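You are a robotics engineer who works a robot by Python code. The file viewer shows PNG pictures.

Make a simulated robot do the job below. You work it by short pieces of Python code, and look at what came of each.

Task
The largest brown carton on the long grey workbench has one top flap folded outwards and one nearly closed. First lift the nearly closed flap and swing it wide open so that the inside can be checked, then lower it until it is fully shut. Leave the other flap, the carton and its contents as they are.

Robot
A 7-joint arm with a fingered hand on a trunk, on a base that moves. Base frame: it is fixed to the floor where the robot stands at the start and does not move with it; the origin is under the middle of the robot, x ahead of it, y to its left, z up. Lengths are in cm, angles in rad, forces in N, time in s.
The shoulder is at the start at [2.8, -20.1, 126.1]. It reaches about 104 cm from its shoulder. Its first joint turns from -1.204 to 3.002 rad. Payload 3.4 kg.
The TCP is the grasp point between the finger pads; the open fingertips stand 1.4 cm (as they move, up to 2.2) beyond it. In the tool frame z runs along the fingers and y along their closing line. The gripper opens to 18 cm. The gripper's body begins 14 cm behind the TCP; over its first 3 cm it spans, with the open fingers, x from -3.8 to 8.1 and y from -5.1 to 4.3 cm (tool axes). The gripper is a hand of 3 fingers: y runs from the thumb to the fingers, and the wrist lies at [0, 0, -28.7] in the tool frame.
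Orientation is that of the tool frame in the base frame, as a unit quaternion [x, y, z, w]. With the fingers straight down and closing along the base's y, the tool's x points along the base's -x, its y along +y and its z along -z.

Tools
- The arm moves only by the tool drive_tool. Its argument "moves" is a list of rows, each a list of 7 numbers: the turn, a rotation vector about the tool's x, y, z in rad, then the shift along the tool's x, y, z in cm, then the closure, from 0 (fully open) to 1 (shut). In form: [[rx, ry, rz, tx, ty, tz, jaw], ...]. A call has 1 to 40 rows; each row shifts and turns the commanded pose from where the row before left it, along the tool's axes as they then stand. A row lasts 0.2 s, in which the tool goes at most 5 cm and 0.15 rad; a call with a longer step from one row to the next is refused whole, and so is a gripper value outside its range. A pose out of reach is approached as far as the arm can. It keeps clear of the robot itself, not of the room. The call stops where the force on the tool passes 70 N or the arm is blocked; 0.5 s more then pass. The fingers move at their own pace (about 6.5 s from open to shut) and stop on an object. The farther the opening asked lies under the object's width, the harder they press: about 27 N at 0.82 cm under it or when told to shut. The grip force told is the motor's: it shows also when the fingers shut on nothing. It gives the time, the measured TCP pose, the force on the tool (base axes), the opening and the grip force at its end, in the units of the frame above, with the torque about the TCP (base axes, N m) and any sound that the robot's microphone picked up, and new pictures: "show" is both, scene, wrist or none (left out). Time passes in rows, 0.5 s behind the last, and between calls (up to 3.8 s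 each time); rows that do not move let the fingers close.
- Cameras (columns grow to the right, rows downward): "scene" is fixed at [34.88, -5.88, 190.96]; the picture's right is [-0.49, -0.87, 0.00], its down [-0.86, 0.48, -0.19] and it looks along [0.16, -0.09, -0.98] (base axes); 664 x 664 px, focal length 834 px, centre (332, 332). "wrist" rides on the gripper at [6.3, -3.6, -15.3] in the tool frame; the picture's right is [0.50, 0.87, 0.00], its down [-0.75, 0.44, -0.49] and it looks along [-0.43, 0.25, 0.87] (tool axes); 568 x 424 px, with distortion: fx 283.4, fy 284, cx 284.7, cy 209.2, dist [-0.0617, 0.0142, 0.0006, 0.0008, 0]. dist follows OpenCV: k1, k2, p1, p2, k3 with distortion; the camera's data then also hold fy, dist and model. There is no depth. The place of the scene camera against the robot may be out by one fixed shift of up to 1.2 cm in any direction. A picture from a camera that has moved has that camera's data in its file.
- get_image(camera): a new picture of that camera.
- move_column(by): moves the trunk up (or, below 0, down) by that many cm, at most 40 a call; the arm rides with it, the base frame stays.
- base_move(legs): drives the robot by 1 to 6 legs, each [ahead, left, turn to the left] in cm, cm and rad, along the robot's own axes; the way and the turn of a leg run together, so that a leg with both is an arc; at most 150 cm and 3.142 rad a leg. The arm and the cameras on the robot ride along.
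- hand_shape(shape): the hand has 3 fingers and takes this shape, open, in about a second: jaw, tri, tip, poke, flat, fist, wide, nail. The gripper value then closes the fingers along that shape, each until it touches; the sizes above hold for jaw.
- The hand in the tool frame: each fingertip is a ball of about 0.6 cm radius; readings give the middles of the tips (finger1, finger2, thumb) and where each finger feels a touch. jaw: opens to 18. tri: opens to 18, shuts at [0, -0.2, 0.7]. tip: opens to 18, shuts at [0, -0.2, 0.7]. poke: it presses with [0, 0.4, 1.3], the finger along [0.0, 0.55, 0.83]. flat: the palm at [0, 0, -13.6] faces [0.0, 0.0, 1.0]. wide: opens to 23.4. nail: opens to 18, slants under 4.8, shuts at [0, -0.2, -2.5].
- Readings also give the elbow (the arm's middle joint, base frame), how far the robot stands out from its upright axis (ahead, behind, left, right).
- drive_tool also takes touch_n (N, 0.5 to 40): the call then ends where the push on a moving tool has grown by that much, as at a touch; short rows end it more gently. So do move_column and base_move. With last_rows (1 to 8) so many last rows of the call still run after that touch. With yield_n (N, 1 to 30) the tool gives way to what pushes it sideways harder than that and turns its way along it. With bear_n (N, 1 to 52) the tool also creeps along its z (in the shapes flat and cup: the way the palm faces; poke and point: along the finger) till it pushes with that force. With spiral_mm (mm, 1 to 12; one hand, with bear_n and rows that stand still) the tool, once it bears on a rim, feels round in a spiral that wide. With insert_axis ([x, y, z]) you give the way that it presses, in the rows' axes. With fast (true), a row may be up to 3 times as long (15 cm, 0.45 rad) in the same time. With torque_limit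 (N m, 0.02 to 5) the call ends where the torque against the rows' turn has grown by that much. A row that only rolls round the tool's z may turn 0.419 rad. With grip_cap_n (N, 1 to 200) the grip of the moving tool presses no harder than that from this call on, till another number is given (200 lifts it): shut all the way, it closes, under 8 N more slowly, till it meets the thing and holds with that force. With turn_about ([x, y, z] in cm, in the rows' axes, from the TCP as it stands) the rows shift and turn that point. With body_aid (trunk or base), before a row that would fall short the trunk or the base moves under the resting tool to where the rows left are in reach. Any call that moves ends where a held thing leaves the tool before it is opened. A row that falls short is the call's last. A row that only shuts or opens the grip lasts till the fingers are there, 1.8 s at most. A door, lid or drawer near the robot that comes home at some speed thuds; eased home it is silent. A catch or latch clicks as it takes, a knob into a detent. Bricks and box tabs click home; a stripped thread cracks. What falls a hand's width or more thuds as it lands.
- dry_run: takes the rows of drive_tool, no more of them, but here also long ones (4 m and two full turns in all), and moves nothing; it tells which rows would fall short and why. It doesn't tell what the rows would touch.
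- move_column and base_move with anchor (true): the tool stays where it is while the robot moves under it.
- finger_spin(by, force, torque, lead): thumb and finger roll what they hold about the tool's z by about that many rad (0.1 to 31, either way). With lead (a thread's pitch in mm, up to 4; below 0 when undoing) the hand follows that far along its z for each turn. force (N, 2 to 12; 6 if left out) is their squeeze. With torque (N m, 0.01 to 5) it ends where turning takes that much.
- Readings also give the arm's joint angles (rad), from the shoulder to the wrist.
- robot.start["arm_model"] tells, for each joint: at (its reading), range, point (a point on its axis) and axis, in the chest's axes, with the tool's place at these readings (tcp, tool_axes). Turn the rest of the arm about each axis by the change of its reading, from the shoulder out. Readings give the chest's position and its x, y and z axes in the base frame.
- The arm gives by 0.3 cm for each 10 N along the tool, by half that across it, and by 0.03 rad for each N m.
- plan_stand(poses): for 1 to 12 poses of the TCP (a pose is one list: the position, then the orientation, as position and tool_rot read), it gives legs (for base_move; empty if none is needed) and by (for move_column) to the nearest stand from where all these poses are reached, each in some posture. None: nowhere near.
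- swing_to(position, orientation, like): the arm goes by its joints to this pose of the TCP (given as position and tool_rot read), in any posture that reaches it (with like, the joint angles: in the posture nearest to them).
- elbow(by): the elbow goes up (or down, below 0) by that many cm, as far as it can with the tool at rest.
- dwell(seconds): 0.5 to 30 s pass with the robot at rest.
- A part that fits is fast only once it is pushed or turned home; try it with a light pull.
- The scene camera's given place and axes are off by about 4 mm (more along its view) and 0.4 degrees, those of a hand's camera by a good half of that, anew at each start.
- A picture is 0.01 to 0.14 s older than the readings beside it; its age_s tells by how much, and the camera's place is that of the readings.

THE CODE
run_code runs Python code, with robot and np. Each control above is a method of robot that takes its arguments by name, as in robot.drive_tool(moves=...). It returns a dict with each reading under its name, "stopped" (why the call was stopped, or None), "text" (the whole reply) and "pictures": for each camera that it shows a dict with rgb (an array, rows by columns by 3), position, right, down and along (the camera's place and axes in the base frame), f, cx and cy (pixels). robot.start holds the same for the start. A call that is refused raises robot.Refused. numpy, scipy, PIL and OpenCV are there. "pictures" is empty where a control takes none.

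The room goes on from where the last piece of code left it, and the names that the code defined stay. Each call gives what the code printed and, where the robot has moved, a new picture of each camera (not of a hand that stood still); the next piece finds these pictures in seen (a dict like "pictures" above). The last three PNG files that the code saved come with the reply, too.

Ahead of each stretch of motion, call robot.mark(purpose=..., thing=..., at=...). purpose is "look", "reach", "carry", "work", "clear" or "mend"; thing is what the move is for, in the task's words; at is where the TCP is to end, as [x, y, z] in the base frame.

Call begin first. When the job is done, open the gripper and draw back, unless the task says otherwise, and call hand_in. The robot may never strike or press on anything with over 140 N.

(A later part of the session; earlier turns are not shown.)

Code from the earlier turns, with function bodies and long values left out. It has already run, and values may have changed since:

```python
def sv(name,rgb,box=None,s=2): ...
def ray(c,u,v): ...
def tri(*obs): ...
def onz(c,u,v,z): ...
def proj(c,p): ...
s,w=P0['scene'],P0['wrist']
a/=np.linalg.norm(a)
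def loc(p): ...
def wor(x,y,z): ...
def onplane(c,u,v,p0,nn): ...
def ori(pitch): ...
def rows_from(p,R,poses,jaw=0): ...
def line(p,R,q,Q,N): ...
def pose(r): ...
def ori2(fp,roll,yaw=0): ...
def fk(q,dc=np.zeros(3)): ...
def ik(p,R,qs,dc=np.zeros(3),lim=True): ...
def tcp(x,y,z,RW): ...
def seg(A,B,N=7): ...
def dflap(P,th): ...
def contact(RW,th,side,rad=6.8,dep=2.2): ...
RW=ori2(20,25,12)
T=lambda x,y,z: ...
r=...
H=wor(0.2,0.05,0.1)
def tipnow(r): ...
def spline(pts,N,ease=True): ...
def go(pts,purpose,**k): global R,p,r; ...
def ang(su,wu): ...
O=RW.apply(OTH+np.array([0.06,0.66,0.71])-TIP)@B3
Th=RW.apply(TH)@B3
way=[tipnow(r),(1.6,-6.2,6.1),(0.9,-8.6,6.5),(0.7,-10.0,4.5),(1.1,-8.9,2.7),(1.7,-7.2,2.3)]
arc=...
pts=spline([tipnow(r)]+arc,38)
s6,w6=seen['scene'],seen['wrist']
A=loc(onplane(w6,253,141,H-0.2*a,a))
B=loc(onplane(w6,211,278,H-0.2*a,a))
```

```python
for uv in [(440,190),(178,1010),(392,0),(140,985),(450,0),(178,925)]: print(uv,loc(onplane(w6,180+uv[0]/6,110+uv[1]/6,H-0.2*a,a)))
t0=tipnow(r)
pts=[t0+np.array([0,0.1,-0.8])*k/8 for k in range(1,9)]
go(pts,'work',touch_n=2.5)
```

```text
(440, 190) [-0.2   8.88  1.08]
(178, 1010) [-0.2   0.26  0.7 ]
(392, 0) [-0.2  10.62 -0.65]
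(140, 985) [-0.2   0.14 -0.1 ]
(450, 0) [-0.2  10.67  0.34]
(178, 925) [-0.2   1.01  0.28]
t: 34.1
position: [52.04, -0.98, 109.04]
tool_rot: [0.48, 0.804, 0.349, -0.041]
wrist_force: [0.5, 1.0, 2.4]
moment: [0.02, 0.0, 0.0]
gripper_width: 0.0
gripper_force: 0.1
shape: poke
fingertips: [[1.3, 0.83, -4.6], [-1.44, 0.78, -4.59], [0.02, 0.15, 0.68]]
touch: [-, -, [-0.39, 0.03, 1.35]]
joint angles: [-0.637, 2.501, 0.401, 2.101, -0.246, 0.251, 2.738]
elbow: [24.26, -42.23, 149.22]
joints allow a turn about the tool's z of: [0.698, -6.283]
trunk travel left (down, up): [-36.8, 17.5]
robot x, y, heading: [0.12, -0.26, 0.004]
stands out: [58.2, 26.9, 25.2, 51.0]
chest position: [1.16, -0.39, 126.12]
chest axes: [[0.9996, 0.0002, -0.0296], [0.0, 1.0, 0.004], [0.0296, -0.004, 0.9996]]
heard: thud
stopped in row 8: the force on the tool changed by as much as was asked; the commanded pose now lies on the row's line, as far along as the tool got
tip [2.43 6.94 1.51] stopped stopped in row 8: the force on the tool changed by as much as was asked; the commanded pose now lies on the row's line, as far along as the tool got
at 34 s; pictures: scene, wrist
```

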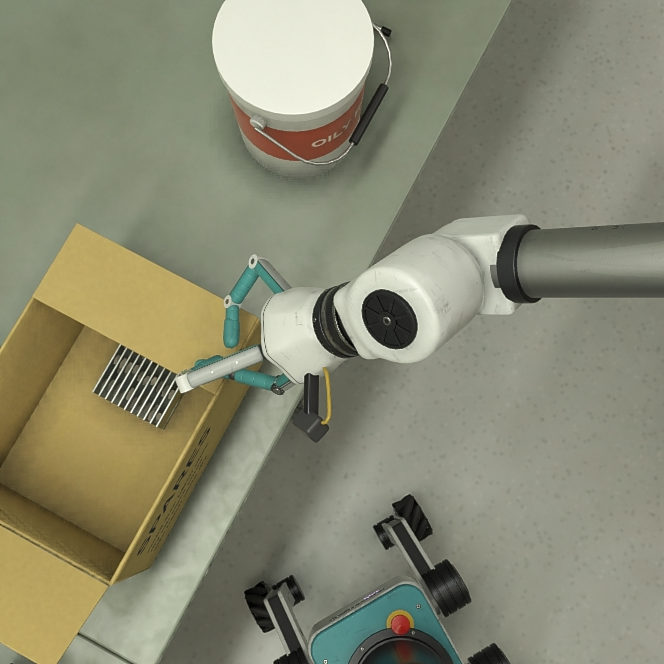

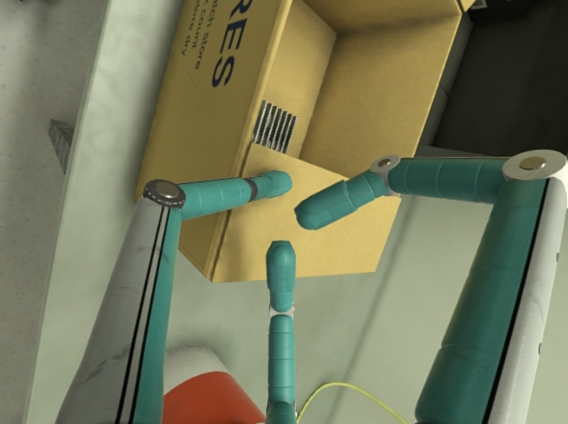

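```python
s7,w7=seen['scene'],seen['wrist']
sv('w.png',w7['rgb'],(180,110,320,300),6)
A=loc(onplane(w7,251,142,H-0.2*a,a));B=loc(onplane(w7,211,282.5,H-0.2*a,a));an=np.degrees(np.arctan2(A[2]-B[2],A[1]-B[1]));print(A,B,an)
if abs(an)<2:
    t0=tipnow(r)
    go(spline([t0,t0+[-0.8,-1.0,3],(-5,1,10.5),(-13,-5,15)],12),'clear')
```

```text
[-0.2   8.87  0.32] [-0.2   0.13  0.41] -0.5465416455075369
t: 37.1
position: [45.4, -19.24, 122.59]
tool_rot: [0.48, 0.805, 0.347, -0.04]
wrist_force: [0.8, 0.1, -0.2]
moment: [0.0, 0.03, -0.03]
gripper_width: 0.0
gripper_force: 0.1
shape: poke
fingertips: [[1.3, 0.83, -4.6], [-1.44, 0.78, -4.59], [-0.07, 0.02, 0.8]]
joint angles: [0.063, 2.192, -0.033, 2.056, -0.367, 0.853, 2.716]
elbow: [5.4, -51.25, 148.75]
joints allow a turn about the tool's z of: [0.698, -6.109]
trunk travel left (down, up): [-36.8, 17.5]
robot x, y, heading: [0.13, -0.26, 0.004]
stands out: [51.6, 26.9, 25.2, 60.7]
chest position: [1.04, -0.68, 126.14]
chest axes: [[0.9996, 0.0002, -0.0287], [0.0, 1.0, 0.0054], [0.0287, -0.0054, 0.9996]]
tip [-13.05  -4.86  14.87] stopped None
at 37 s; pictures: scene, wrist, w.png
```

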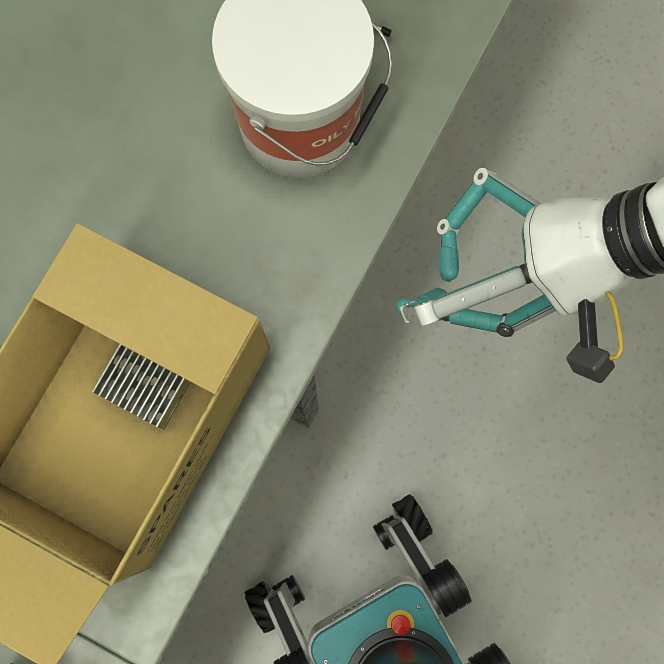

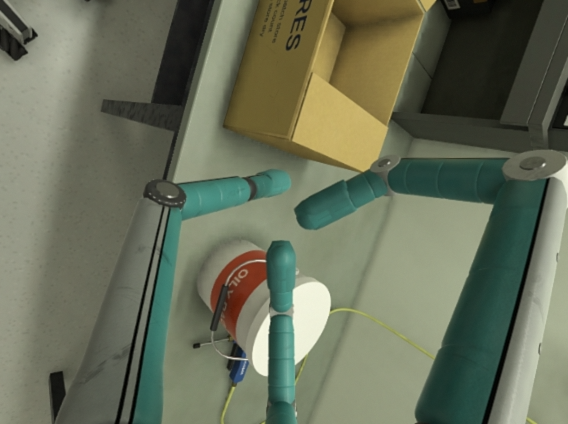

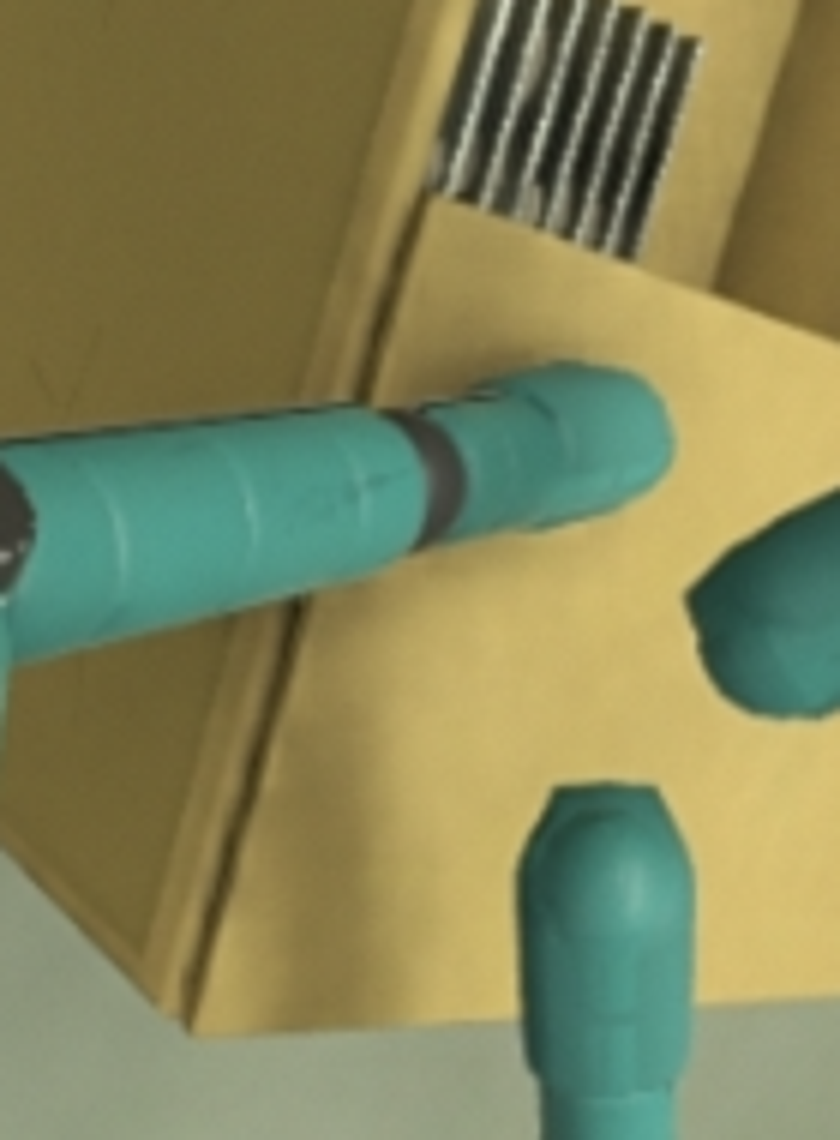

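```python
robot.mark(purpose='clear',thing='shut flap of the largest brown carton',at=r['position'])
r=robot.hand_shape(shape='jaw');print(r['gripper_width'],r['stopped'])
e=robot.get_image(camera='scene')['pictures']['scene']['rgb']
df=lambda A,B:np.clip(np.abs(A.astype(int)-B.astype(int))*4,0,255).astype('uint8')
sv('d.png',np.hstack([df(e,s['rgb'])[:,:420],df(e,s7['rgb'])[:,:420]]),None,1.5)
```

```text
17.81 None
at 38 s; pictures: scene, wrist, d.png
```

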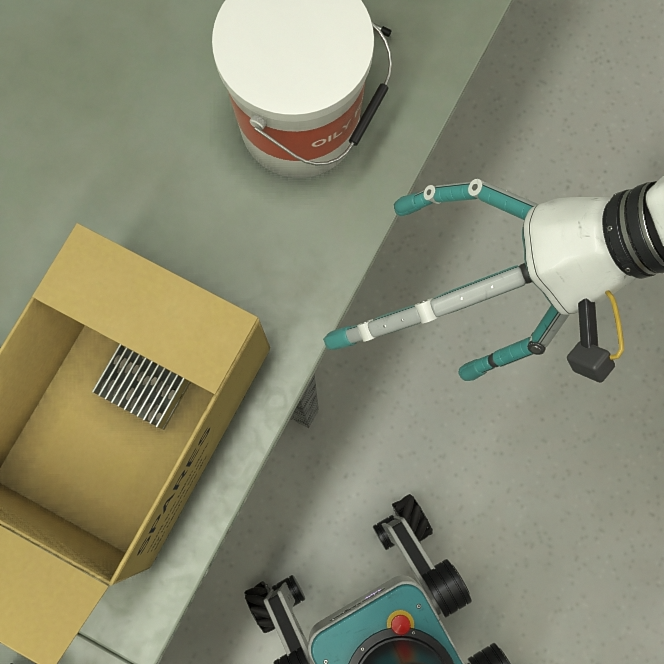

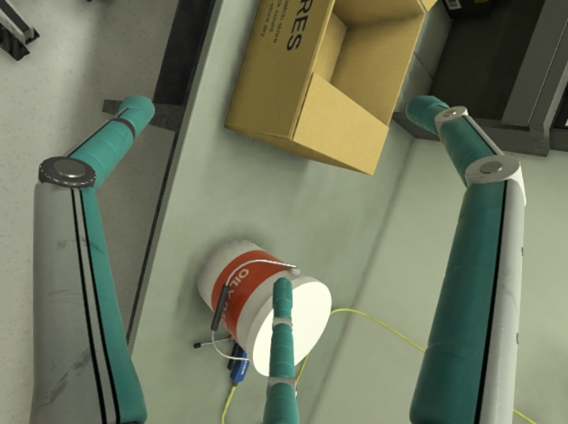

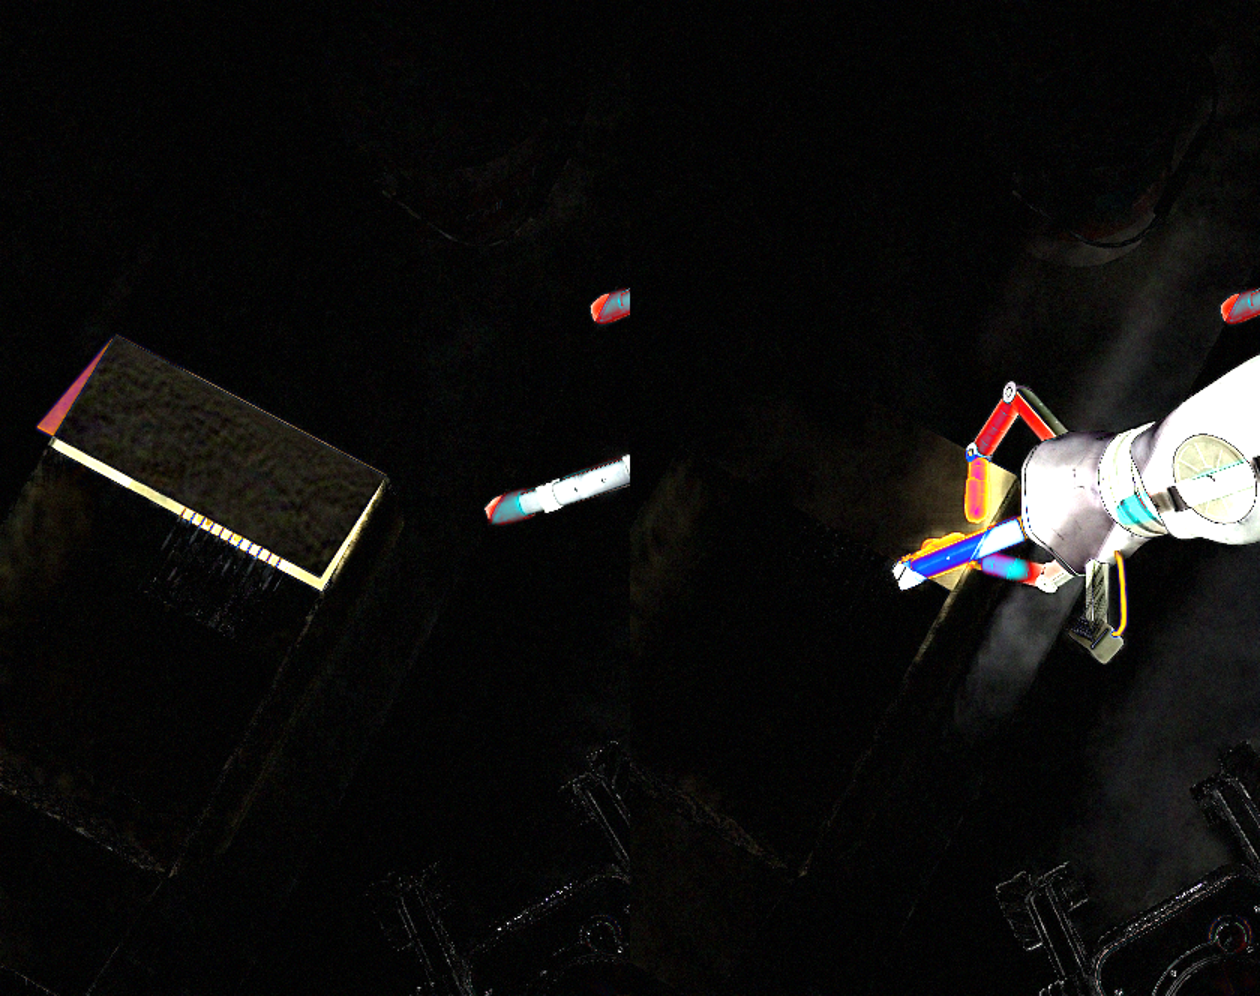

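Request:
hand_in()

```text
Handed in.
```

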